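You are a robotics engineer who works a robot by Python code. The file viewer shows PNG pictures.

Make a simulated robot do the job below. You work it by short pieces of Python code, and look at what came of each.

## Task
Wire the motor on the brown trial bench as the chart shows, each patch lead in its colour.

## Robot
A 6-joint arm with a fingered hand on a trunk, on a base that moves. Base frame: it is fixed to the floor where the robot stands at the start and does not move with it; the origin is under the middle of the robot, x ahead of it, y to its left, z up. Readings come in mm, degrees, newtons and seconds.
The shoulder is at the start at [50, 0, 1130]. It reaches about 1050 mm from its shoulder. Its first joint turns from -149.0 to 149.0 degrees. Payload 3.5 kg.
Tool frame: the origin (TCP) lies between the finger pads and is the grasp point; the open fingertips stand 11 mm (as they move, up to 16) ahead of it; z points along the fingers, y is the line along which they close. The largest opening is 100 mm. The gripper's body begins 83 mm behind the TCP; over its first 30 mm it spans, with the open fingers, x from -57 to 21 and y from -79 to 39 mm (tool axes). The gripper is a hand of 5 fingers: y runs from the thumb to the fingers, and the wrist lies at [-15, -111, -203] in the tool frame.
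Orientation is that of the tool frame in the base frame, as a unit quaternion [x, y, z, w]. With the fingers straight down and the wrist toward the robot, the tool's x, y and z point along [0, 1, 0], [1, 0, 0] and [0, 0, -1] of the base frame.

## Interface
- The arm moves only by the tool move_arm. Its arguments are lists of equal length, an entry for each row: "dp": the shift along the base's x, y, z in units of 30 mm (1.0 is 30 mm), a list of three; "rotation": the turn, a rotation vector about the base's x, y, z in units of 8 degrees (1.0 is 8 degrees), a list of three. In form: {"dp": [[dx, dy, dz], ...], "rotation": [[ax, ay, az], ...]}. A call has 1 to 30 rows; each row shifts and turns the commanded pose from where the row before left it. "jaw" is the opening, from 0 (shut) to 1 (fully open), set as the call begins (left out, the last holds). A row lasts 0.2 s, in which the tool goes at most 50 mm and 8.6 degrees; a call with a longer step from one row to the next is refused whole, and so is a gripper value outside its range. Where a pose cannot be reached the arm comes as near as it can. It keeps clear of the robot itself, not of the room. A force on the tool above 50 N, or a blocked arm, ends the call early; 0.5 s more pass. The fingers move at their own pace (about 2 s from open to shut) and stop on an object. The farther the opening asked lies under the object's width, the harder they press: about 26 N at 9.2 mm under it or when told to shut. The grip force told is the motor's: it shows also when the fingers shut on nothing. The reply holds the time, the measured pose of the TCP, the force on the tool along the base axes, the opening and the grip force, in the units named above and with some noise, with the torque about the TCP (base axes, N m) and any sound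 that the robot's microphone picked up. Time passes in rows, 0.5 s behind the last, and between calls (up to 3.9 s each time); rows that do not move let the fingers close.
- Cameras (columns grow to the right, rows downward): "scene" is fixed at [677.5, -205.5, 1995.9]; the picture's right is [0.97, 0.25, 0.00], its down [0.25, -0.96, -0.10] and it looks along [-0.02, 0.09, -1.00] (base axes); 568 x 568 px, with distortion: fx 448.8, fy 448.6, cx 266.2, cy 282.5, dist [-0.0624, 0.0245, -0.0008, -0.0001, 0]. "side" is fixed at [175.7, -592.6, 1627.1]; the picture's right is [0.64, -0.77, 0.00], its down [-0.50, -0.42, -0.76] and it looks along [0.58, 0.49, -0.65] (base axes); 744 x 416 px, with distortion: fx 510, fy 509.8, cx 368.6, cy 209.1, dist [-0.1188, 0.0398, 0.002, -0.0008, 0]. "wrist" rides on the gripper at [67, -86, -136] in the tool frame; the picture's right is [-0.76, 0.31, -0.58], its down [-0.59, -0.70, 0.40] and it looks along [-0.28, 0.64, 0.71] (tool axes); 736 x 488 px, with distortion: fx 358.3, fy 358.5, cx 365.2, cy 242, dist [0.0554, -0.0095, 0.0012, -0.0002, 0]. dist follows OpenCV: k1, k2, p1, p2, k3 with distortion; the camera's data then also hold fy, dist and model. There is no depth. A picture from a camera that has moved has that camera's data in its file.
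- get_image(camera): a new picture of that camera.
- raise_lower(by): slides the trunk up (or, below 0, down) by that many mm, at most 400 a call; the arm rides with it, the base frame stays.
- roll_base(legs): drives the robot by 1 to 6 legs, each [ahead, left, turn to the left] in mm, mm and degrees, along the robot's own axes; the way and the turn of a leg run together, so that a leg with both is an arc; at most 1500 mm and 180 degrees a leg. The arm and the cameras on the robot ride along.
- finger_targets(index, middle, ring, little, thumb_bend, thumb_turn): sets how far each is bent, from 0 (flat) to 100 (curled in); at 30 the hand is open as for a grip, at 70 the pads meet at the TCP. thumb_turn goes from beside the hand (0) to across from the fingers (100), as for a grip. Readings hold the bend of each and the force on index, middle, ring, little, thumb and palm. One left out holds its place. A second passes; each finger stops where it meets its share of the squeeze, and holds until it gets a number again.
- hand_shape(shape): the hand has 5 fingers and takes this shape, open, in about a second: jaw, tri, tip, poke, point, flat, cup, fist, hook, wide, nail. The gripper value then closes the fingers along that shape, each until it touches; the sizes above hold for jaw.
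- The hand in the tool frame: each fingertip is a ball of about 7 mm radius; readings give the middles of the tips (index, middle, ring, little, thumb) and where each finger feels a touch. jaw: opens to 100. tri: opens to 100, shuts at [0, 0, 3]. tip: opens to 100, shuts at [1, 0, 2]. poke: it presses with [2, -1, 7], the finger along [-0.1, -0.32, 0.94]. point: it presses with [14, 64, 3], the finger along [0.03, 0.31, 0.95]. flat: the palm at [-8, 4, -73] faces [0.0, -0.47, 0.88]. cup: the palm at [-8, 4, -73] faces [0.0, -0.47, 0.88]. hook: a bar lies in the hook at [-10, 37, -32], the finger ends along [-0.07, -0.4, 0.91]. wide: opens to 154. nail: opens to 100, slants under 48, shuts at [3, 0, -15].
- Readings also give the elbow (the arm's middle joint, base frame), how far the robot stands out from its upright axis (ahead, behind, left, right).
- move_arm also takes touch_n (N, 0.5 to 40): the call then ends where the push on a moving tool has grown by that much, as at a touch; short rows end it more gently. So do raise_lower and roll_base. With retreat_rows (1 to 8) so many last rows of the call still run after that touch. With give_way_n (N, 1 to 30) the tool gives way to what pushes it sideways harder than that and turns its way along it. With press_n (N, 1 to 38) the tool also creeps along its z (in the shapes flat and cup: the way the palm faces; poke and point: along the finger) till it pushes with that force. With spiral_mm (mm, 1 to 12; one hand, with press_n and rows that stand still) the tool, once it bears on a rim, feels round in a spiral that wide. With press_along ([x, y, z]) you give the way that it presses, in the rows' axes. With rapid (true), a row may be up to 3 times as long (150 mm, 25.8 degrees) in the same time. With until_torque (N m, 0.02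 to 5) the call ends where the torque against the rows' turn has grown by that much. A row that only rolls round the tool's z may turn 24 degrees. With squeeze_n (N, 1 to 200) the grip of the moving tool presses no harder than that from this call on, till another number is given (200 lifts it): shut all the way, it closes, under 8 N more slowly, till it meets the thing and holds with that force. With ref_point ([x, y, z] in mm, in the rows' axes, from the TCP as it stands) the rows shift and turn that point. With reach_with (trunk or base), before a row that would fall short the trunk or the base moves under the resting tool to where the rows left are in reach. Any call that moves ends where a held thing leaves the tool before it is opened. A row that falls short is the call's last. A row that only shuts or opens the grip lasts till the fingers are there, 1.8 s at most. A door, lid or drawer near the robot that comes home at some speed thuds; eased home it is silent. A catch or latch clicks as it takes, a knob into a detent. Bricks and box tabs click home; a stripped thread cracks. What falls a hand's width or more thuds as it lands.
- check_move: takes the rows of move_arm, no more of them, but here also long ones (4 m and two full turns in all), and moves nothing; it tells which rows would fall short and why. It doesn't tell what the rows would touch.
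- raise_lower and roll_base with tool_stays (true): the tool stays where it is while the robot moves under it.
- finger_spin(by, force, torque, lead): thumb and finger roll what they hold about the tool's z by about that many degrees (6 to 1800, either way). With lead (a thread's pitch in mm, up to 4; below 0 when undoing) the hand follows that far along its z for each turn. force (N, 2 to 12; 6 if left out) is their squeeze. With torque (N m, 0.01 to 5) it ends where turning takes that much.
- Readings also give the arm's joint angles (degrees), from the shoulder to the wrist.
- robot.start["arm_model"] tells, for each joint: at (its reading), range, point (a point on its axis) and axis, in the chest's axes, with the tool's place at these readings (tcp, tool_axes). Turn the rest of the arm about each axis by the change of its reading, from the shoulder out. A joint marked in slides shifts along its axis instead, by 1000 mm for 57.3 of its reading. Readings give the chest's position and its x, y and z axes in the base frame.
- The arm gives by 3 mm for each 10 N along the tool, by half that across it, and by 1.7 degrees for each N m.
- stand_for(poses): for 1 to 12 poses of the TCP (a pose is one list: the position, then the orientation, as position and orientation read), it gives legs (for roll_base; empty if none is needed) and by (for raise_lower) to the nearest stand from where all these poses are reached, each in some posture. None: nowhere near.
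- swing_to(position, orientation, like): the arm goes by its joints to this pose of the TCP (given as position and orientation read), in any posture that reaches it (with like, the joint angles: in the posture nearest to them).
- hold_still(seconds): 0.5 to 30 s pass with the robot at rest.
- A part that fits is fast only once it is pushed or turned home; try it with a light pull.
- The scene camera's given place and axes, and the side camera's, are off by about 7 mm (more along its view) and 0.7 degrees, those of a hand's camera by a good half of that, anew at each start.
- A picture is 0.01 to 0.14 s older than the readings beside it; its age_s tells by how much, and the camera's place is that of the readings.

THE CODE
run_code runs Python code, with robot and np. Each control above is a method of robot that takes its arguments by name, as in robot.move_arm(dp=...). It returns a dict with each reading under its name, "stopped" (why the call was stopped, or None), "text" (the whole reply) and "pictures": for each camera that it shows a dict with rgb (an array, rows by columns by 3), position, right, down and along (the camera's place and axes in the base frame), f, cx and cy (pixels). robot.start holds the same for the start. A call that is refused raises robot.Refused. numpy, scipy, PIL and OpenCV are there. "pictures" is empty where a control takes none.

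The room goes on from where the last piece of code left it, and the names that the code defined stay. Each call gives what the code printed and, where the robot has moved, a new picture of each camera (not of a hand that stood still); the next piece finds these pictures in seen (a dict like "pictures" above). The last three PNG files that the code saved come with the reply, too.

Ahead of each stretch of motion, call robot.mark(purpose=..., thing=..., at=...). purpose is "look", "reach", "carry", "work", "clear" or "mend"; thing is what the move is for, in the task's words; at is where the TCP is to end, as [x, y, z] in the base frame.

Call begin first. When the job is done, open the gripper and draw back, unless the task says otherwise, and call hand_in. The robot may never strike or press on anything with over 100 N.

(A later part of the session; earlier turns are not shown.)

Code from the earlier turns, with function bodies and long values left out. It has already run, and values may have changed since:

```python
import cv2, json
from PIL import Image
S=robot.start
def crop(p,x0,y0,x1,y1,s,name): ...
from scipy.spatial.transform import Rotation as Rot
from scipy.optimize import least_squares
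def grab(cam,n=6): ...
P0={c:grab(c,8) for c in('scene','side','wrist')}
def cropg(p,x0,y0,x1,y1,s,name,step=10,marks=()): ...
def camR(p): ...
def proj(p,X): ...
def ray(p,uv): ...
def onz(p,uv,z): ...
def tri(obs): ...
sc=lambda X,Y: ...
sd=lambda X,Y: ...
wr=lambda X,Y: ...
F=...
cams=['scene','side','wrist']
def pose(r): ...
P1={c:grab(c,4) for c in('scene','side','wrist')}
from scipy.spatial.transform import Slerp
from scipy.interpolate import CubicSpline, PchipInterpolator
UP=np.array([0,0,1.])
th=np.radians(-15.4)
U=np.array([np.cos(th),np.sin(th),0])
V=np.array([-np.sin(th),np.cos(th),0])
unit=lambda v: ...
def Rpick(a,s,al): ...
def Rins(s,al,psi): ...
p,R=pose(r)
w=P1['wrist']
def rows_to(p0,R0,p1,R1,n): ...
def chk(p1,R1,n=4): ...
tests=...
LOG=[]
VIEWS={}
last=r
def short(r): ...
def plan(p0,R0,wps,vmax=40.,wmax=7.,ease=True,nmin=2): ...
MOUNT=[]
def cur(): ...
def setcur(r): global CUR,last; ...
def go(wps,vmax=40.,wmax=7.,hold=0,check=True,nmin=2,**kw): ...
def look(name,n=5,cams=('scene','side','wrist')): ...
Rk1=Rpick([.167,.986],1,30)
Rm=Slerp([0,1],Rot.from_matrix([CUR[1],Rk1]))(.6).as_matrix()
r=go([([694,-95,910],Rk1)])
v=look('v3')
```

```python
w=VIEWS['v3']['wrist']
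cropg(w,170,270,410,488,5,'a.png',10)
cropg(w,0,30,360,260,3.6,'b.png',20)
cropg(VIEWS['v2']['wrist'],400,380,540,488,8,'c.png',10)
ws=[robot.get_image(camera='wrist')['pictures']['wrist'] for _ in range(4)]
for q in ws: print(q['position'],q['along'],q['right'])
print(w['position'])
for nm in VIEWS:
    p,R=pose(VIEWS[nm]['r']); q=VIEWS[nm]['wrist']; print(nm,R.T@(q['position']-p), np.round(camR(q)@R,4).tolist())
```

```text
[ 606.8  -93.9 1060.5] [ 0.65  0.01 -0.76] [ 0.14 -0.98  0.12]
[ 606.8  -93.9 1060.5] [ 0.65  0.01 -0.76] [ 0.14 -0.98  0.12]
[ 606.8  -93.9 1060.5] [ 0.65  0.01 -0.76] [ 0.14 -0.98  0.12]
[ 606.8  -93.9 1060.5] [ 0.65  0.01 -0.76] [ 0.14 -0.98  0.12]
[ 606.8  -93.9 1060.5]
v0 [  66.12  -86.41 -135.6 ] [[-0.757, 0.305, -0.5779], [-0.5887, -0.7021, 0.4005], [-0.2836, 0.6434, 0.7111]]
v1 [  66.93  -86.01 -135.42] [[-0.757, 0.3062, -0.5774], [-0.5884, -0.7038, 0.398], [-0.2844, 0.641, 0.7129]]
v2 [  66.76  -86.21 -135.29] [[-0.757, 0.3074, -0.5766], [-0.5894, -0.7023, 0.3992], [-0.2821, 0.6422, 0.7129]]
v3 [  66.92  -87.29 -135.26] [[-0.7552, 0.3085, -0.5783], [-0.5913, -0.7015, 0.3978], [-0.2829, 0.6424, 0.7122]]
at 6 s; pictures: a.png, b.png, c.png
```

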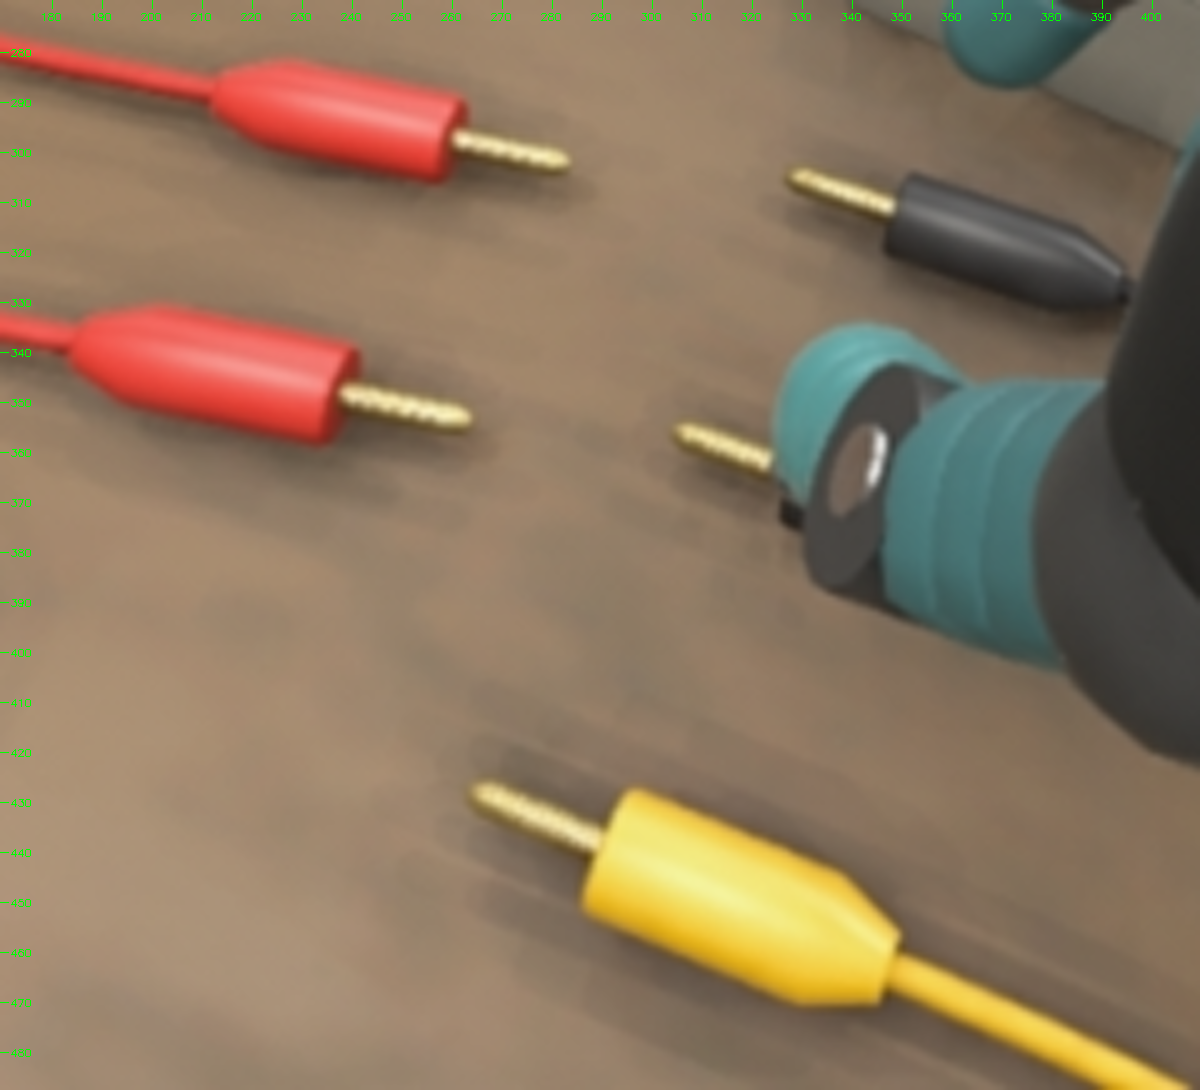

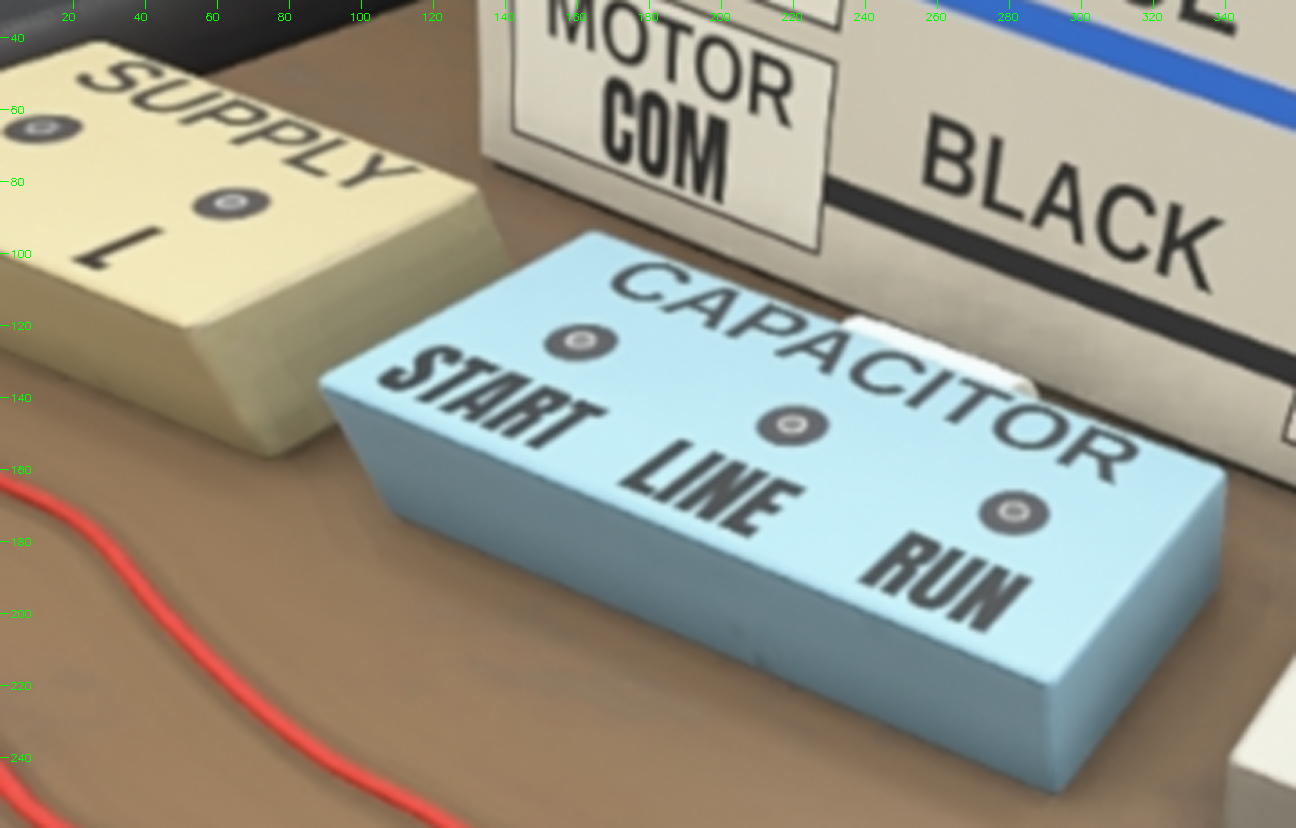

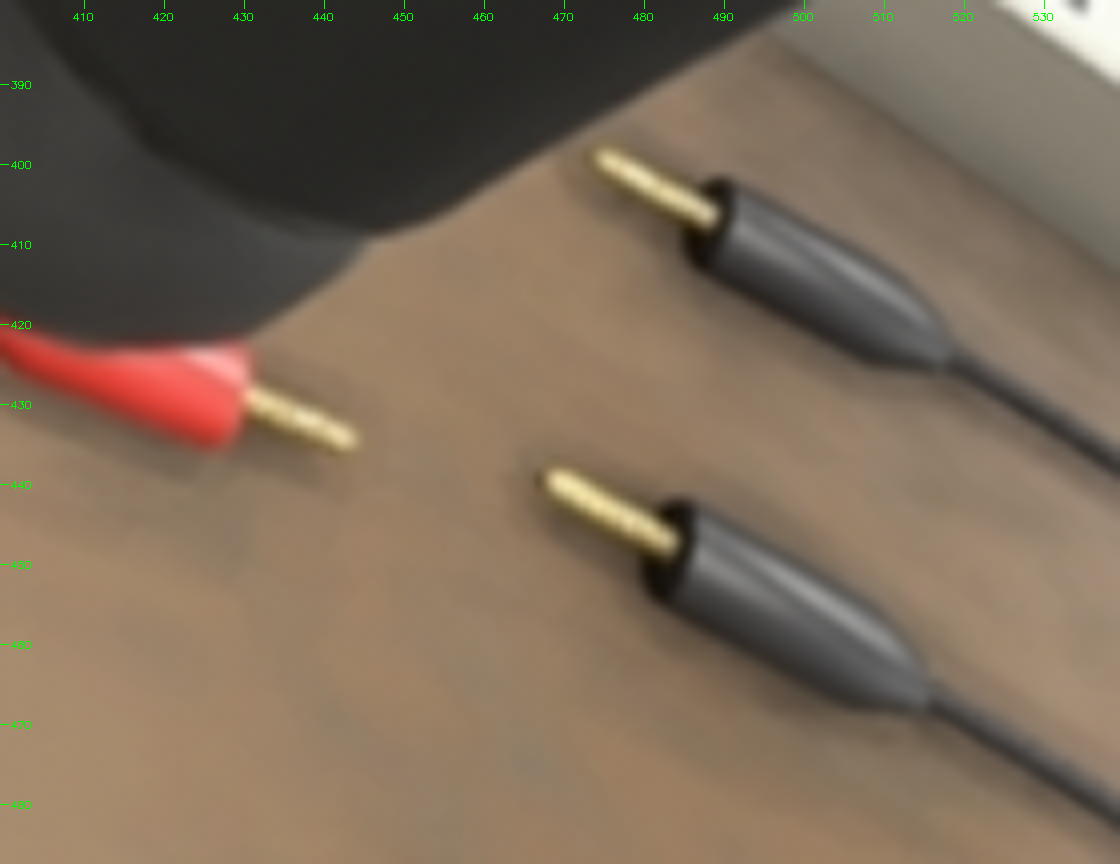

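```python
from scipy import ndimage as ndi
def rectify(p,c,half=14,res=.25):
    g=np.arange(-half,half+res/2,res); A,B=np.meshgrid(g,g)
    X=np.array(c,float)+np.c_[A.ravel(),B.ravel(),np.zeros(A.size)]
    uv=proj(p,X).astype(np.float32)
    return cv2.remap(p['rgb'].astype(np.float32),uv[:,0].reshape(A.shape),uv[:,1].reshape(A.shape),cv2.INTER_CUBIC),g
def sock(p,uv0,z=853,srch=4):
    c=onz(p,uv0,z); res=.25
    im,g=rectify(p,c,11+srch,res); G=im.mean(2)
    t=np.arange(-11,11.01,res); rr=np.hypot(*np.meshgrid(t,t))
    T=np.where(rr<3.3,.45,np.where(rr<7.6,0,1.)); 
    sig=max(np.linalg.norm(c-p['position'])/p['f']*.8,.5)/res
    T=ndi.gaussian_filter(T,sig).astype(np.float32)
    M=cv2.matchTemplate(G,T,cv2.TM_CCOEFF_NORMED); j,i=np.unravel_index(M.argmax(),M.shape)
    if 0<i<M.shape[1]-1 and 0<j<M.shape[0]-1:
        di=.5*(M[j,i-1]-M[j,i+1])/(M[j,i-1]-2*M[j,i]+M[j,i+1]); dj=.5*(M[j-1,i]-M[j+1,i])/(M[j-1,i]-2*M[j,i]+M[j+1,i])
    else: di=dj=0
    X=c+np.array([(i+di)*res-srch,(j+dj)*res-srch,0]); return proj(p,X),M.max()
OBS=[]  # (view,cam,name,uv,sigma)
for k in['SN','SL','CS','CL','CR','MR','MC','MS']:
    for c,u in zip(cams,F[k]):
        if u is None: continue
        uv,q=sock(P0[c],u); OBS.append(('v0',c,k,uv,.2 if c!='wrist' else .3)); print(k,c,uv-u,round(q,2))
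f18=lambda X,Y:np.array([X/1.8-.5,Y/1.8-.5])
for vn,k,u in[('v2','SN',f18(435,280)),('v2','SL',f18(511,329)),('v2','CS',f18(643,417)),('v3','SN',f18(20,119)),('v3','SL',f18(115,155)),('v3','CS',f18(290,224)),('v3','CL',f18(396,266)),('v3','CR',f18(507,310))]:
    uv,q=sock(VIEWS[vn]['wrist'],u); OBS.append((vn,'wrist',k,uv,.25)); print(vn,k,uv-u,round(q,2))
c3=lambda X,Y:np.array([X/5+170-.5,Y/5+270-.5]); c2=lambda X,Y:np.array([X/8+400-.5,Y/8+380-.5]); c36=lambda X,Y:np.array([X/3.6-.5,Y/3.6+30-.5])
for k,u in dict(r2tip=c3(571,161),r1tip=c3(473,419),k2tip=c3(787,176),k1tip=c3(673,431),y2tip=c3(470,791),C_a=c36(317,383),C_d=c36(1048,685),C_c=c36(1227,472),C_b=c36(593,230),S_d=c36(188,328),S_c=c36(478,187),C_d0=c36(1057,794)).items():
    OBS.append(('v3','wrist',k,u,.5 if 'tip' in k else .8))
for k,u in dict(r1tip=c2(359,442),k2tip=c2(592,154),k1tip=c2(543,474),b1tip=f18(83,437),b2tip=f18(163,395),S_a=f18(344,285),S_b=f18(435,228),S_c=f18(586,329),S_d=f18(513,397),C_a=f18(564,429),C_b=f18(631,357)).items():
    OBS.append(('v2','wrist',k,u,.5 if k[0] in'rk' else .8))
for k in F:
    if 'tip' in k or '_' in k or k=='tab1':
        for c,u in zip(cams,F[k]):
            if u is not None: OBS.append(('v0',c,k,u,.7))
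OBS.append(('v0','side','C_d0',sd(783,553),.7))
def corr(p,d):
    q=dict(p); Rc=camR(p); q['position']=p['position']+d[:3]@Rc
    R2=Rot.from_rotvec(d[3:6],degrees=True).as_matrix()@Rc
    q['right'],q['down'],q['along']=R2; return q
CAL={c:np.zeros(6) for c in cams}; PT={}
EXTRA=[]
def BA(verbose=True):
    names=sorted({o[2] for o in OBS if sum(1 for q in OBS if q[2]==o[2])>1})
    for n in names:
        if n not in PT: PT[n]=tri([(VIEWS[o[0]][o[1]],o[3]) for o in OBS if o[2]==n])[0]
    ob=[o for o in OBS if o[2] in names]
    x0=np.r_[np.concatenate([CAL[c] for c in cams]),np.concatenate([PT[n] for n in names])]
    def res(x,split=False):
        cal={c:x[6*i:6*i+6] for i,c in enumerate(cams)}; pt={n:x[18+3*i:21+3*i] for i,n in enumerate(names)}
        cc={}; out=[]
        for vn,c,n,uv,sg in ob:
            if (vn,c) not in cc: cc[vn,c]=corr(VIEWS[vn][c],cal[c])
            out.append((proj(cc[vn,c],pt[n])-uv)/sg)
        if split: return out
        for c in cams: out.append(cal[c]/(np.array([5,5,8,.6,.6,.6])*(.55 if c=='wrist' else 1)))
        zs=np.array([pt[k][2] for k in['SN','SL','CS','CL','CR','MR','MC','MS']]); out.append((zs-zs.mean())/.2)
        for fn in EXTRA: out.append(fn(cal,pt))
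        return np.concatenate(out)
    s=least_squares(res,x0,loss='soft_l1',f_scale=2)
    for i,c in enumerate(cams): CAL[c]=s.x[6*i:6*i+6]
    for i,n in enumerate(names): PT[n]=s.x[18+3*i:21+3*i]
    sd_=np.sqrt(np.diag(np.linalg.inv(s.jac.T@s.jac)))
    if verbose:
        for i,c in enumerate(cams): print(c,CAL[c],sd_[6*i:6*i+6])
        for i,n in enumerate(names): print(n,PT[n],sd_[18+3*i:21+3*i])
        for o,e in zip(ob,res(s.x,True)):
            if np.abs(e).max()>2: print('big',o[:3],e*o[4])
    print('rms',np.sqrt(np.mean(s.fun**2)))
BA()
```

```text
SN scene [0.25 0.17] 0.99
SN side [0.16 0.04] 0.99
SN wrist [0.15 0.05] 0.97
SL scene [0.19 0.33] 0.99
SL side [-0.01  0.07] 0.99
SL wrist [0.17 0.23] 0.97
CS scene [0.04 0.17] 0.99
CS side [ 0.18 -0.06] 0.99
CL scene [ 0.08 -0.02] 0.98
CL side [0.28 0.01] 0.98
CR scene [0.15 0.01] 0.99
CR side [0.17 0.09] 0.98
MR scene [0.16 0.09] 0.99
MR side [0.18 0.07] 0.98
MR wrist [0.22 0.19] 0.98
MC scene [0.05 0.08] 0.99
MC side [0.1  0.19] 0.99
MC wrist [0.28 0.43] 0.98
MS scene [-0.05 -0.  ] 0.99
MS side [0.28 0.13] 0.98
MS wrist [-0.62 -2.15] 0.33
v2 SN [0.34 0.44] 0.95
v2 SL [-0.04  0.88] 0.95
v2 CS [0.4  0.69] 0.95
v3 SN [ 3.   -0.35] 0.49
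v3 SL [0.46 0.47] 0.91
v3 CS [0.35 0.58] 0.91
v3 CL [0.26 0.46] 0.91
v3 CR [0.11 0.21] 0.92
scene [-0.25  1.58  1.78 -0.1   0.03  0.03] [4.42 4.29 4.44 0.22 0.25 0.16]
side [-1.22 -5.09 -3.04 -0.08  0.22  0.2 ] [3.96 4.11 4.7  0.2  0.22 0.22]
wrist [ 0.63 -2.6  -4.    0.38 -0.01 -0.05] [2.04 2.31 3.39 0.09 0.13 0.12]
CL [852.95  46.02 863.74] [3.62 1.93 1.94]
CR [836.97 -12.35 863.75] [3.59 1.95 1.94]
CS [869.14 104.56 863.72] [3.64 1.88 1.95]
C_a [838.43 149.8  861.5 ] [3.74 1.95 2.17]
C_b [918.3  126.35 863.28] [3.88 2.08 2.24]
C_c [867.71 -56.99 863.06] [4.04 2.13 2.66]
C_d [786.12 -34.86 863.66] [3.96 2.07 2.9 ]
C_d0 [787.46 -34.8  825.54] [5.05 2.37 5.01]
MC [ 791.22 -176.96  863.74] [3.56 2.09 1.94]
MR [ 807.3  -118.82  863.74] [3.57 2.04 1.94]
MS [ 776.26 -234.63  863.54] [3.57 2.15 1.95]
M_a [776.31 -74.08 862.63] [3.65 2.16 2.29]
M_b [856.59 -96.17 862.33] [3.74 2.31 2.38]
M_c [ 805.62 -279.17  863.69] [3.69 2.45 2.39]
M_d [ 725.22 -257.51  862.45] [3.9  2.46 3.67]
SL [896.93 206.55 863.84] [3.75 1.82 1.93]
SN [913.72 264.36 863.63] [3.81 1.82 1.91]
S_a [880.76 308.6  862.93] [3.99 1.86 2.32]
S_b [961.63 286.74 863.85] [4.13 2.01 2.37]
S_c [928.01 162.29 862.92] [3.85 2.02 2.06]
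S_d [848.02 184.75 862.11] [3.74 1.93 2.03]
b1tip [745.27 368.82 834.55] [3.84 1.69 2.35]
b2tip [782.67 356.42 833.78] [3.9  1.74 2.44]
k1tip [700.1  -67.01 828.99] [3.51 1.8  2.18]
k2tip [740.55 -73.67 829.26] [3.54 1.85 2.1 ]
r1tip [696.2  -41.18 830.55] [3.51 1.78 2.06]
r2tip [735.8  -42.2  830.17] [3.6  1.85 2.1 ]
tab1 [709.46 407.97 819.82] [3.97 1.59 3.04]
y1tip [614.69 -48.71 828.99] [3.83 2.48 3.97]
y2tip [654.88 -54.78 827.59] [3.61 1.82 3.7 ]
big ('v0', 'wrist', 'MS') [0.25 1.6 ]
big ('v2', 'wrist', 'SN') [0.8  0.19]
big ('v3', 'wrist', 'SN') [-0.59  0.09]
big ('v2', 'wrist', 'S_d') [ 1.63 -0.16]
rms 0.7178867694040539
at 6 s; pictures: none, as the robot has not moved
```

```python
OBS=[o for o in OBS if not(o[:3] in[('v0','wrist','MS'),('v3','wrist','SN')])]
BA(False)
Mp=np.mean([m[0] for m in MOUNT]+[pose(VIEWS[n]['r'])[1].T@(VIEWS[n]['wrist']['position']-pose(VIEWS[n]['r'])[0]) for n in('v1','v2')],0)
MR_=Rot.from_matrix([camR(VIEWS[n]['wrist'])@pose(VIEWS[n]['r'])[1] for n in VIEWS]).mean().as_matrix()
print(Mp,MR_)
def toolpose(w):
    R=camR(w).T@MR_; R=Rot.from_matrix(R).as_matrix(); return w['position']-R@Mp,R
def C(vn,c): return corr(VIEWS[vn][c],CAL[c])
def ballpts(cam,X,rad,n=24):
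    d=unit(X-cam['position']); a=unit(np.cross(d,[0.3,0.2,1])); b=np.cross(d,a); t=np.linspace(0,2*np.pi,n,endpoint=False)
    return proj(cam,X+rad*(np.outer(np.cos(t),a)+np.outer(np.sin(t),b)))
def show(cam,box,s,name,pts=(),pts2=(),step=10):
    im=cropg(cam,*box,s,None,step); x0,y0=max(int(box[0]),0),max(int(box[1]),0)
    for P,col in((pts,(255,0,255)),(pts2,(255,255,0))):
        for m in P: cv2.circle(im,(int(round((m[0]-x0+.5)*s)),int(round((m[1]-y0+.5)*s))),1,col,-1)
    if name: Image.fromarray(im).save(name)
    return im
for vn,nm,box in(('v3','a.png',(300,230,420,400)),('v1','b.png',(270,190,440,480))):
    w=VIEWS[vn]['wrist']; p,R=toolpose(w); T=np.array(VIEWS[vn]['r']['fingertips'])@R.T+p
    show(w,box,7 if vn=='v3' else 4,nm,np.r_[ballpts(C(vn,'wrist'),T[0],7),ballpts(C(vn,'wrist'),T[4],7)],np.r_[ballpts(w,T[0],7),ballpts(w,T[4],7)])
w=VIEWS['v3']['wrist']; p,R=toolpose(w); T=np.array(VIEWS['v3']['r']['fingertips'])@R.T+p; print(p)
cs=C('v3','scene'); show(cs,(260,265,310,305),20,'c.png',np.r_[ballpts(cs,T[0],7),ballpts(cs,T[4],7)])
```

```text
rms 0.5132390818729855
[  66.61  -86.21 -135.43] [[-0.76  0.31 -0.58]
 [-0.59 -0.7   0.4 ]
 [-0.28  0.64  0.71]]
[693.75 -97.6  910.04]
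at 6 s; pictures: a.png, b.png, c.png
```

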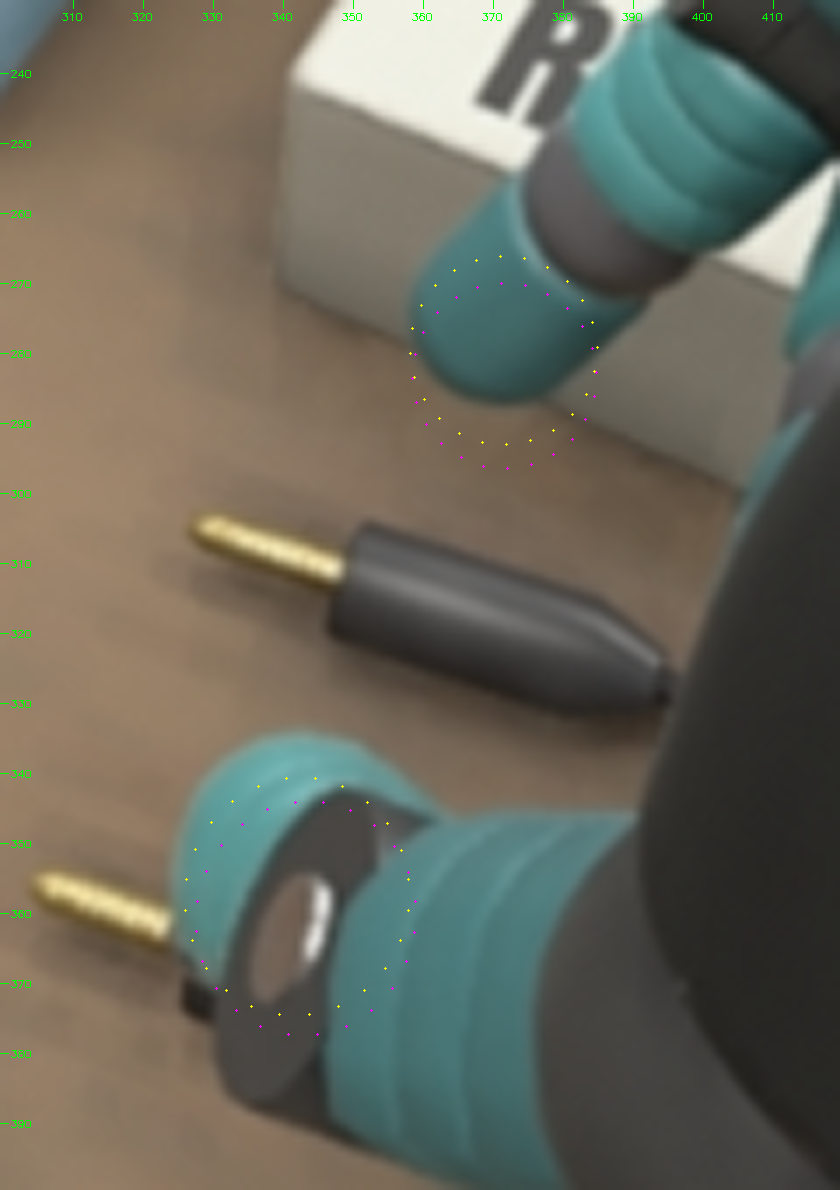

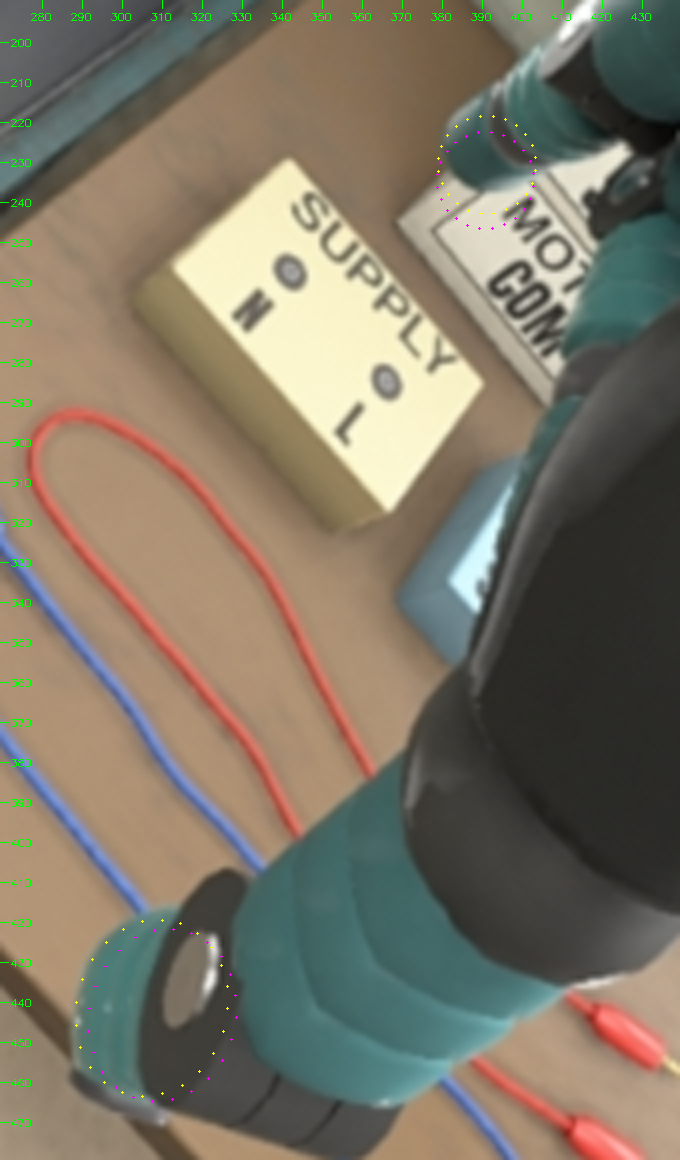

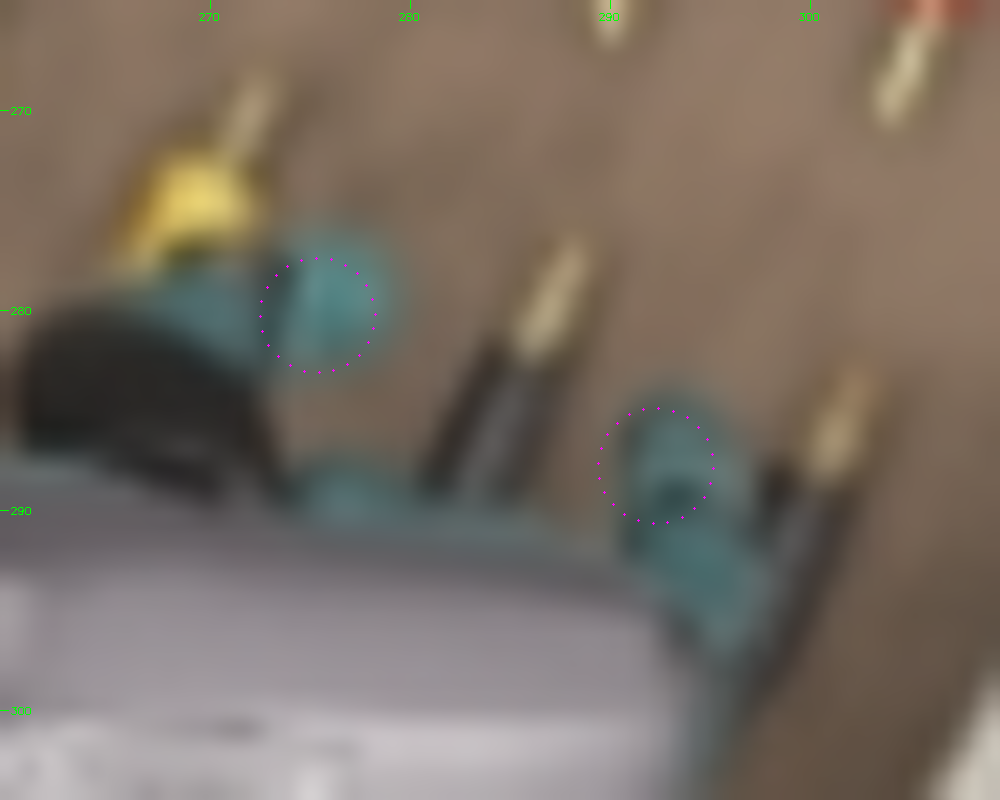

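```python
TIPOBS=[('v3','wrist',0,(371,274.3),1.),('v1','wrist',0,(391.5,225),1.5),('v3','wrist',4,(343,352.5),1.5),('v3','scene',0,(293,286.7),.5),('v3','scene',4,(276.2,279.2),.5),
('v1','side',4,(147.5,85.2),.6),('v1','side',0,(194,64.5),.6),('v1','scene',4,(298.5,40),.7),('v1','scene',0,(355.3,51.5),.7)]
def tipres(cal,pt):
    out=[]
    for vn,c,i,uv,sg in TIPOBS:
        p,R=toolpose(VIEWS[vn]['wrist']); X=p+R@np.array(VIEWS[vn]['r']['fingertips'][i])
        out.append((proj(corr(VIEWS[vn][c],cal[c]),X)-uv)/sg)
    return np.concatenate(out)
EXTRA[:]=[tipres]
BA(); print(tipres(CAL,PT))
```

```text
scene [-1.22  2.92  9.43 -0.13  0.02 -0.12] [3.2  3.85 1.67 0.2  0.17 0.1 ]
side [-1.45  0.9   4.18 -0.15  0.19  0.06] [3.13 2.6  2.26 0.14 0.17 0.09]
wrist [ 0.14  1.69  1.62  0.29 -0.01 -0.26] [0.49 0.45 1.1  0.07 0.1  0.08]
CL [852.1   44.58 859.01] [0.69 0.52 0.87]
CR [835.94 -13.42 859.  ] [0.66 0.49 0.87]
CS [868.62 102.98 858.91] [0.69 0.52 0.86]
C_a [838.44 148.23 856.46] [1.11 0.91 1.25]
C_b [917.83 124.69 858.32] [1.37 0.96 1.36]
C_c [866.81 -57.7  857.8 ] [1.93 0.88 1.93]
C_d [785.41 -35.6  858.75] [1.88 0.94 2.31]
C_d0 [787.31 -35.24 820.27] [3.55 1.53 4.65]
MC [ 790.29 -177.26  858.92] [0.71 0.65 0.88]
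MR [ 806.44 -119.39  858.96] [0.7  0.62 0.87]
MS [ 774.11 -235.41  858.99] [0.78 0.7  0.87]
M_a [775.83 -74.73 857.58] [1.07 1.1  1.53]
M_b [855.72 -96.94 857.3 ] [1.21 1.16 1.65]
M_c [ 804.66 -279.12  858.07] [1.17 1.23 1.63]
M_d [ 723.96 -257.67  857.88] [1.77 1.41 3.15]
SL [896.74 204.51 859.1 ] [0.8  0.57 0.85]
SN [912.95 262.62 859.11] [0.88 0.57 0.87]
S_a [880.57 306.11 858.88] [1.43 0.9  1.65]
S_b [961.08 284.19 859.79] [1.63 0.96 1.69]
S_c [927.54 160.33 858.2 ] [1.14 0.85 1.15]
S_d [847.98 182.78 857.35] [0.98 0.9  1.12]
b1tip [745.86 366.33 830.72] [1.16 0.96 1.77]
b2tip [783.04 353.92 830.  ] [1.28 0.98 1.89]
k1tip [700.22 -67.07 823.64] [0.7  0.45 1.19]
k2tip [740.35 -73.78 824.05] [0.75 0.48 1.15]
r1tip [696.36 -41.42 825.38] [0.66 0.43 1.06]
r2tip [735.57 -42.64 825.43] [0.83 0.52 1.28]
tab1 [710.28 405.46 816.14] [1.3  0.9  2.37]
y1tip [614.46 -49.38 824.68] [1.56 1.85 3.38]
y2tip [655.35 -54.85 822.43] [0.94 0.7  3.17]
big ('v0', 'wrist', 'SN') [-0.71 -0.36]
big ('v0', 'wrist', 'SL') [-0.62 -0.34]
big ('v2', 'wrist', 'S_d') [ 1.93 -0.16]
rms 0.579761863672896
[ 0.25  0.35 -0.34  0.38 -0.72  0.08  0.32  1.21 -0.19  1.04  1.02  0.49 -0.55  0.44  0.61 -0.43 -0.69  0.34]
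at 6 s; pictures: none, as the robot has not moved
```

```python
w=C('v3','wrist'); ZA=825
for nm,pts in dict(y2=[(470,791),(604,845),(820,936),(892,969)],r1=[(473,419),(340,395),(140,358),(70,345)],r2=[(571,161),(453,139),(272,107),(212,96)],k2=[(787,176),(895,213),(1065,267),(1125,288)]).items():
    X=np.array([onz(w,c3(*q),ZA) for q in pts]); print(nm,X[0],np.linalg.norm(X-X[0],axis=1),unit(X[0]-X[3]))
def wid(w,a,b,z=ZA):
    d=np.linalg.norm(onz(w,(a+b)/2,z)-w['position']); return d*np.arccos(ray(w,a)@ray(w,b))
print(wid(w,c3(632,788),c3(582,908)),wid(w,c3(735,828),c3(686,955)),wid(w,c3(250,320),c3(232,429)),wid(w,c3(1000,215),c3(975,292)),'pin',wid(w,c3(548,805),c3(535,834)),'cable',wid(w,c3(1000,997),c3(985,1031)))
w2=C('v2','wrist')
for nm,pts in dict(k1=[(543,474),(672,548),(868,660),(928,698)],k2=[(592,154),(712,222),(890,322),(948,358)]).items():
    X=np.array([onz(w2,c2(*q),ZA-1) for q in pts]); print(nm,X[0],np.linalg.norm(X-X[0],axis=1),unit(X[0]-X[3]))
uv_=lambda X:np.array([X@U,X@V])
for k in PT: print(k,uv_(PT[k]),end='; ')
# knuckles in tool frame
p,R=toolpose(VIEWS['v1']['wrist'])
X,e=tri([(C('v1','scene'),np.array([333.5,58])),(C('v1','side'),np.array([188.7,58.]))]); print('\nlittle PIP',R.T@(X-p),e)
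X,e=tri([(C('v1','scene'),np.array([346.5,48])),(C('v1','wrist'),np.array([427,236.]))]); print('middle PIP',R.T@(X-p),e)
```

```text
y2 [654.82 -55.18 825.  ] [ 0.   16.66 42.99 51.65] [0.19 0.98 0.  ]
r1 [696.49 -41.42 825.  ] [ 0.   17.53 43.81 52.96] [-0.01 -1.    0.  ]
r2 [735.79 -42.68 825.  ] [ 0.   17.38 43.8  52.53] [-0.01 -1.    0.  ]
k2 [739.63 -73.72 825.  ] [ 0.   16.84 42.66 51.72] [0.15 0.99 0.  ]
12.325233770395586 12.798759673454297 13.512892267554188 11.379075492795712 pin 3.0291984493456963 cable 3.4589082201683663
k1 [700.59 -67.12 824.  ] [ 0.   17.98 45.09 53.38] [0.17 0.98 0.  ]
k2 [740.77 -73.53 824.  ] [ 0.   18.02 44.57 53.21] [0.17 0.99 0.  ]
CL [809.67 269.26]; CR [809.49 209.05]; CS [810.08 329.95]; C_a [768.97 365.56]; C_b [851.76 363.95]; C_c [851.   174.56]; C_d [766.67 174.25]; C_d0 [768.4 175.1]; MC [808.98  38.97]; MR [809.19  99.05]; MS [808.84 -21.39]; M_a [767.82 133.98]; M_b [850.74 133.78]; M_c [849.89 -55.41]; M_d [766.4  -56.17]; SL [810.24 435.3 ]; SN [810.43 495.63]; S_a [767.66 528.96]; S_b [851.1  529.21]; S_c [851.66 400.89]; S_d [769.   401.41]; b1tip [621.8  551.25]; b2tip [660.94 549.15]; k1tip [692.89 121.29]; k2tip [733.36 125.47]; r1tip [682.35 144.99]; r2tip [720.49 154.22]; tab1 [577.11 579.52]; y1tip [605.51 115.57]; y2tip [646.39 121.15]; 
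little PIP [-50.56  17.72 -42.62] [array([0., 0.]), array([-0., -0.])]
middle PIP [ -9.4   38.29 -23.52] [array([ 1. , -0.7]), array([-0.1,  4.5])]
at 6 s; pictures: none, as the robot has not moved
```

```python
def sync():
    global CUR
    CUR=toolpose(robot.get_image(camera='wrist')['pictures']['wrist']); return CUR
PIN=np.array([-.3,-.7,3.5])
def err(p1,R1):
    p,R=sync(); print('  at',p,'err',p-p1,'rot err',Rot.from_matrix(R@R1.T).as_rotvec(degrees=True))
sync()
a=unit([.17,.985,0]); Rg=Rpick(a,1,30); G=np.array([700.4,-67.1,826.])-33*a
Tg=G-Rg@PIN
r=go([(Tg+[0,0,16],Rg)],vmax=25); err(Tg+[0,0,16],Rg)
v=look('v4')
w=C('v4','wrist'); show(w,(230,200,480,420),5,'a.png',ballpts(w,G,6.5),[proj(w,G+33*a+[0,0,-1.5])])
```

```text
t 6.8 pos [695.7, -99.9, 845.5] F [0.4, -0.2, -0.4] M [0.01, -0.01, 0.02] w 31.7 grip 0.0 ff [0.1, 0.0, 0.1, 0.0, 0.1, 0.0] stop None
  tips [-0.7, 21.8, 4.5] [-0.2, -23.3, 3.1] J [20.7, 78.0, 0.0, 4.9, 42.0, -49.6, -20.4] trunk [-625.0, 85.0]
   ["joints allow a turn about the tool's z of: [140.0, -120.0]"]
  at [ 695.05 -100.28  845.56] err [-0.17  0.93  0.38] rot err [ 0.25 -0.11 -0.05]
at 7 s; pictures: scene, wrist, side, a.png
```

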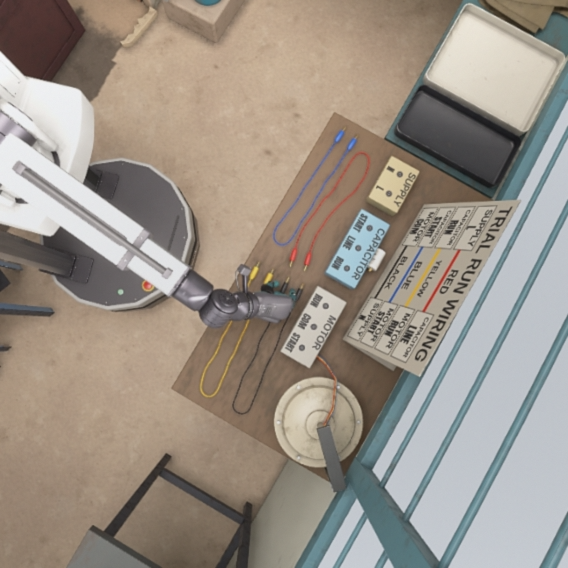

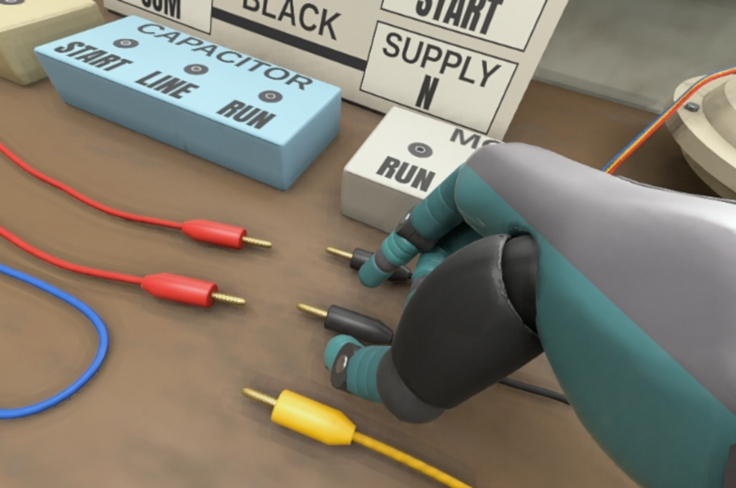

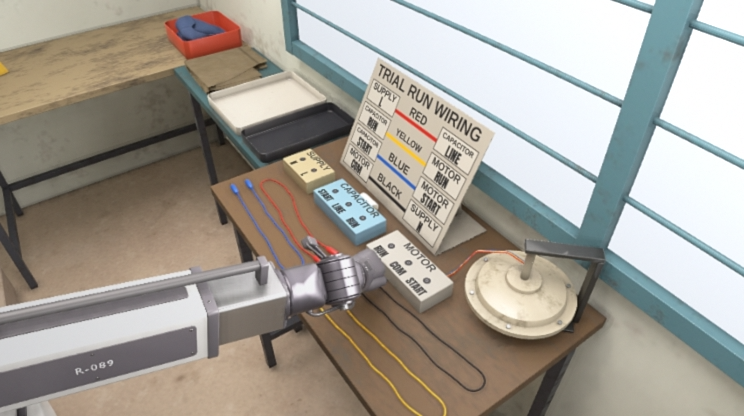

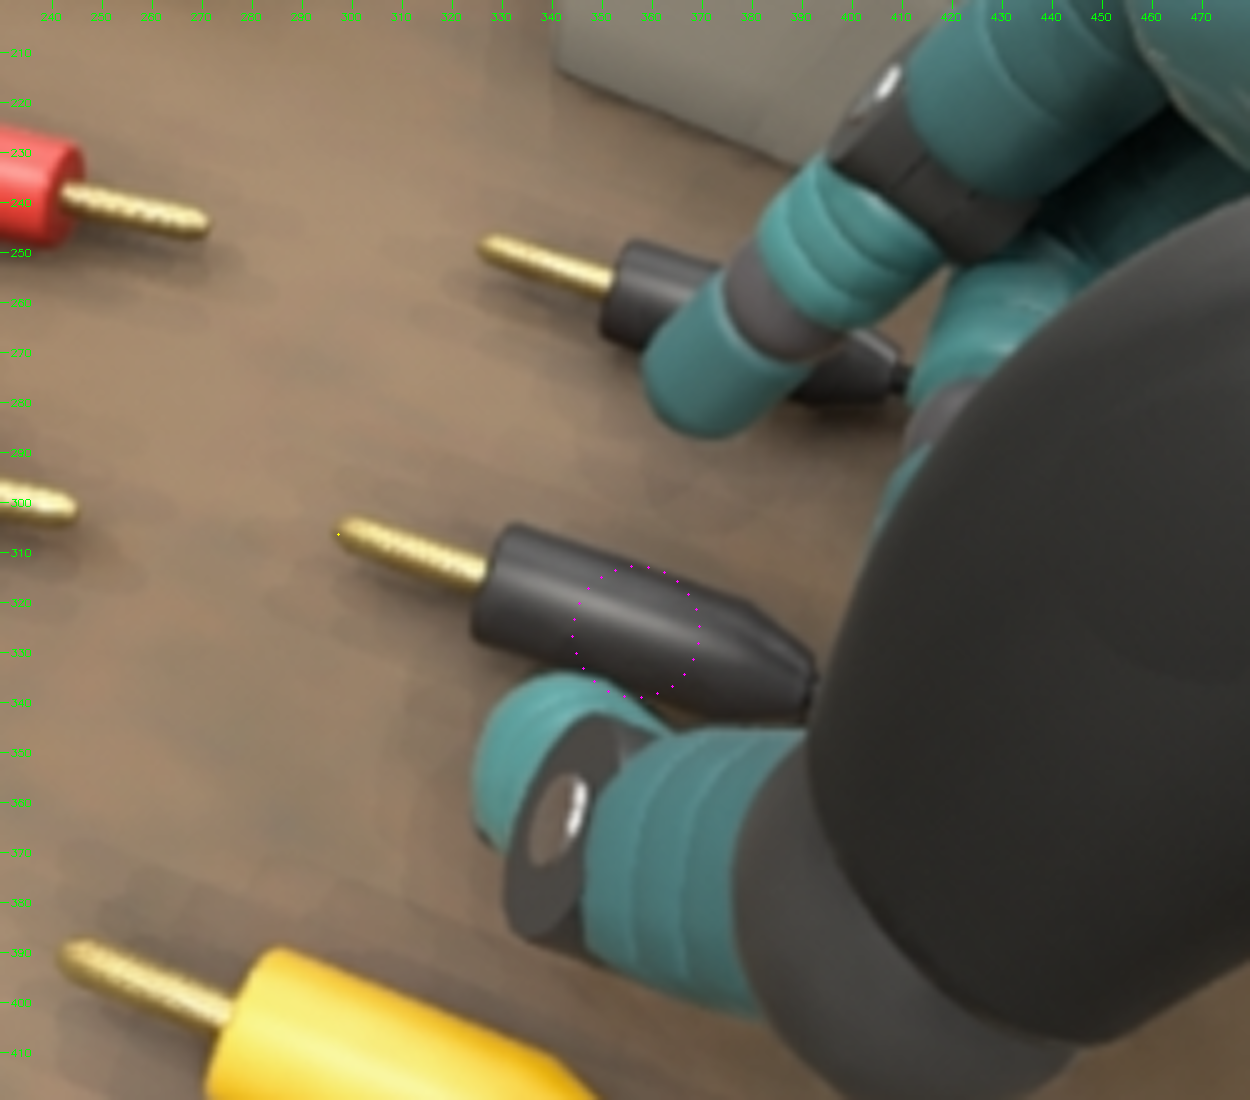

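```python
c4=lambda X,Y:np.array([X/5+230-.5,Y/5+200-.5])
for k,u in dict(r2tip=c4(210,225),r1tip=c4(79,509),k2tip=c4(476,245),k1tip=c4(333,529),y2tip=c4(57,955)).items(): OBS.append(('v4','wrist',k,u,.5))
def addsocks(vn,names,c='wrist',sg=.3,qmin=.8):
    cam=C(vn,c)
    for k in names:
        u=proj(cam,PT[k]); uv,q=sock(cam,u,PT[k][2]); print(k,'pred',u,'d',uv-u,round(q,2))
        if q>qmin: OBS.append((vn,c,k,uv,sg))
addsocks('v4',['CS','CL','CR','MR'])
BA(False); print({k:PT[k] for k in('k1tip','k2tip','r1tip','y2tip','MC')},CAL['wrist'])
r=go([(Tg+[0,0,-4],Rg)],vmax=2.5,touch_n=2.); err(Tg,Rg)
print(r['text'])
```

```text
CS pred [125.76  45.56] d [-0.26 -2.64] 0.95
CL pred [195.98  71.49] d [-0.14 -2.65] 0.95
CR pred [269.83  98.44] d [ 0.23 -2.45] 0.95
MR pred [418.42 151.41] d [ 1.39 -1.92] 0.94
rms 0.8914808295646045
{'k1tip': array([700.98, -66.73, 823.26]), 'k2tip': array([740.97, -73.41, 823.87]), 'r1tip': array([697.36, -41.35, 824.66]), 'y2tip': array([655.35, -55.19, 825.7 ]), 'MC': array([ 791.28, -177.59,  858.16])} [-0.46  2.81  3.64  0.17 -0.13 -0.35]
t 8.9 pos [695.2, -100.8, 832.8] F [-0.5, 0.0, 0.0] M [0.01, -0.01, 0.01] w 31.9 grip 0.1 ff [0.0, 0.0, 0.0, 0.1, 0.5, 0.0] stop stopped in row 8: the force on the tool changed by as much as was asked; the commanded pose now lies on the row's line, as far along as the tool got
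  tips [-0.7, 21.8, 4.5] [-0.2, -23.3, 3.1] J [20.6, 76.9, 0.0, 5.0, 42.0, -48.7, -21.0] trunk [-625.0, 85.0]
   ['touch: [-, -, -, -, [-5.2, -24.1, 12.1]]', "joints allow a turn about the tool's z of: [150.0, -120.0]", "stopped in row 8: the force on the tool changed by as much as was asked; the commanded pose now lies on the row's line, as far along as the tool got"]
  at [ 695.3  -101.33  832.3 ] err [ 0.08 -0.12  3.12] rot err [-0.18  0.21  0.01]
clock: 8.9
position: [695.2, -100.8, 832.8]
orientation: [0.74, 0.622, 0.196, -0.166]
ft_force: [-0.5, 0.0, 0.0]
moment: [0.01, -0.01, 0.01]
gripper_width: 31.9
finger_force: 0.1
shape: tip
bend: [58.0, 91.0, 93.0, 96.0, 58.0, 100.0]
finger forces: [0.0, 0.0, 0.0, 0.1, 0.5, 0.0]
fingertips: [[-0.7, 21.8, 4.5], [-8.3, -10.2, -32.1], [-24.2, -16.5, -41.7], [-34.2, -14.9, -47.7], [-0.2, -23.3, 3.1]]
touch: [-, -, -, -, [-5.2, -24.1, 12.1]]
joint angles: [20.6, 76.9, 0.0, 5.0, 42.0, -48.7, -21.0]
elbow: [479.0, -160.3, 1023.1]
joints allow a turn about the tool's z of: [150.0, -120.0]
trunk travel left (down, up): [-625.0, 85.0]
robot x, y, heading: [2.5, -0.3, 0.1]
stands out: [734.0, 310.0, 310.0, 310.0]
chest position: [-1.0, 0.2, 1130.2]
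chest axes: [[1.0, 0.0, 0.0007], [0.0, 1.0, -0.0003], [-0.0007, 0.0003, 1.0]]
stopped in row 8: the force on the tool changed by as much as was asked; the commanded pose now lies on the row's line, as far along as the tool got
at 9 s; pictures: scene, wrist, side
```

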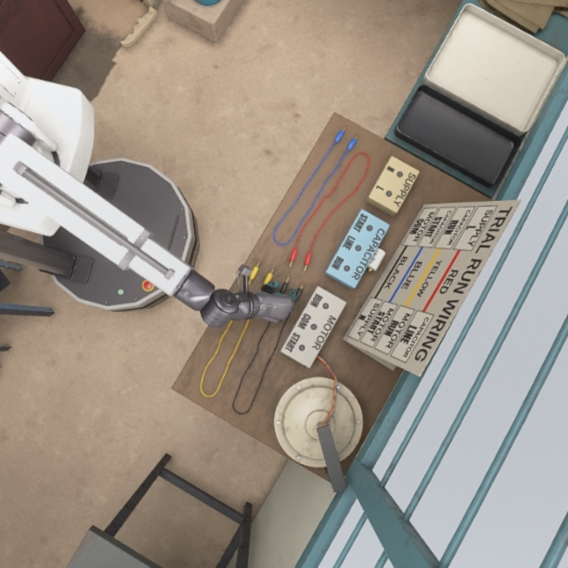

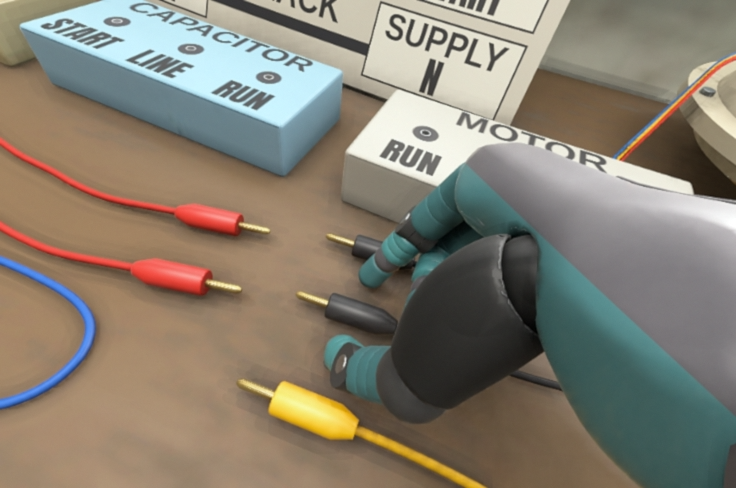

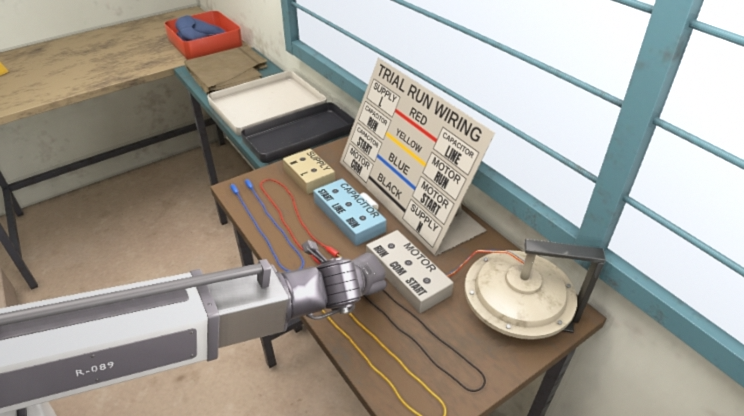

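```python
look('v5')
r=robot.move_arm(dp=[[0,0,0]],rotation=[[0,0,0]],jaw=0.); setcur(r); short(r)
v=look('v6')
show(C('v6','wrist'),(260,230,440,400),6,'a.png')
```

```text
t 11.2 pos [696.2, -101.6, 832.2] F [-1.0, -0.5, 3.0] M [0.03, 0.02, -0.03] w 6.4 grip 5.4 ff [8.6, 0.0, 0.0, 0.0, 8.9, 0.0] stop None
  tips [1.4, 13.0, 3.6] [2.3, -6.8, 1.7] J [20.6, 76.9, 0.0, 5.0, 42.0, -48.7, -21.0] trunk [-625.0, 85.0]
   ['mean force: [-0.18, -0.06, 1.26]', 'touch: [[1.2, 9.0, 5.3], -, -, -, [0.5, -2.5, 4.5]]', "joints allow a turn about the tool's z of: [150.0, -120.0]"]
at 11 s; pictures: scene, wrist, side, a.png
```

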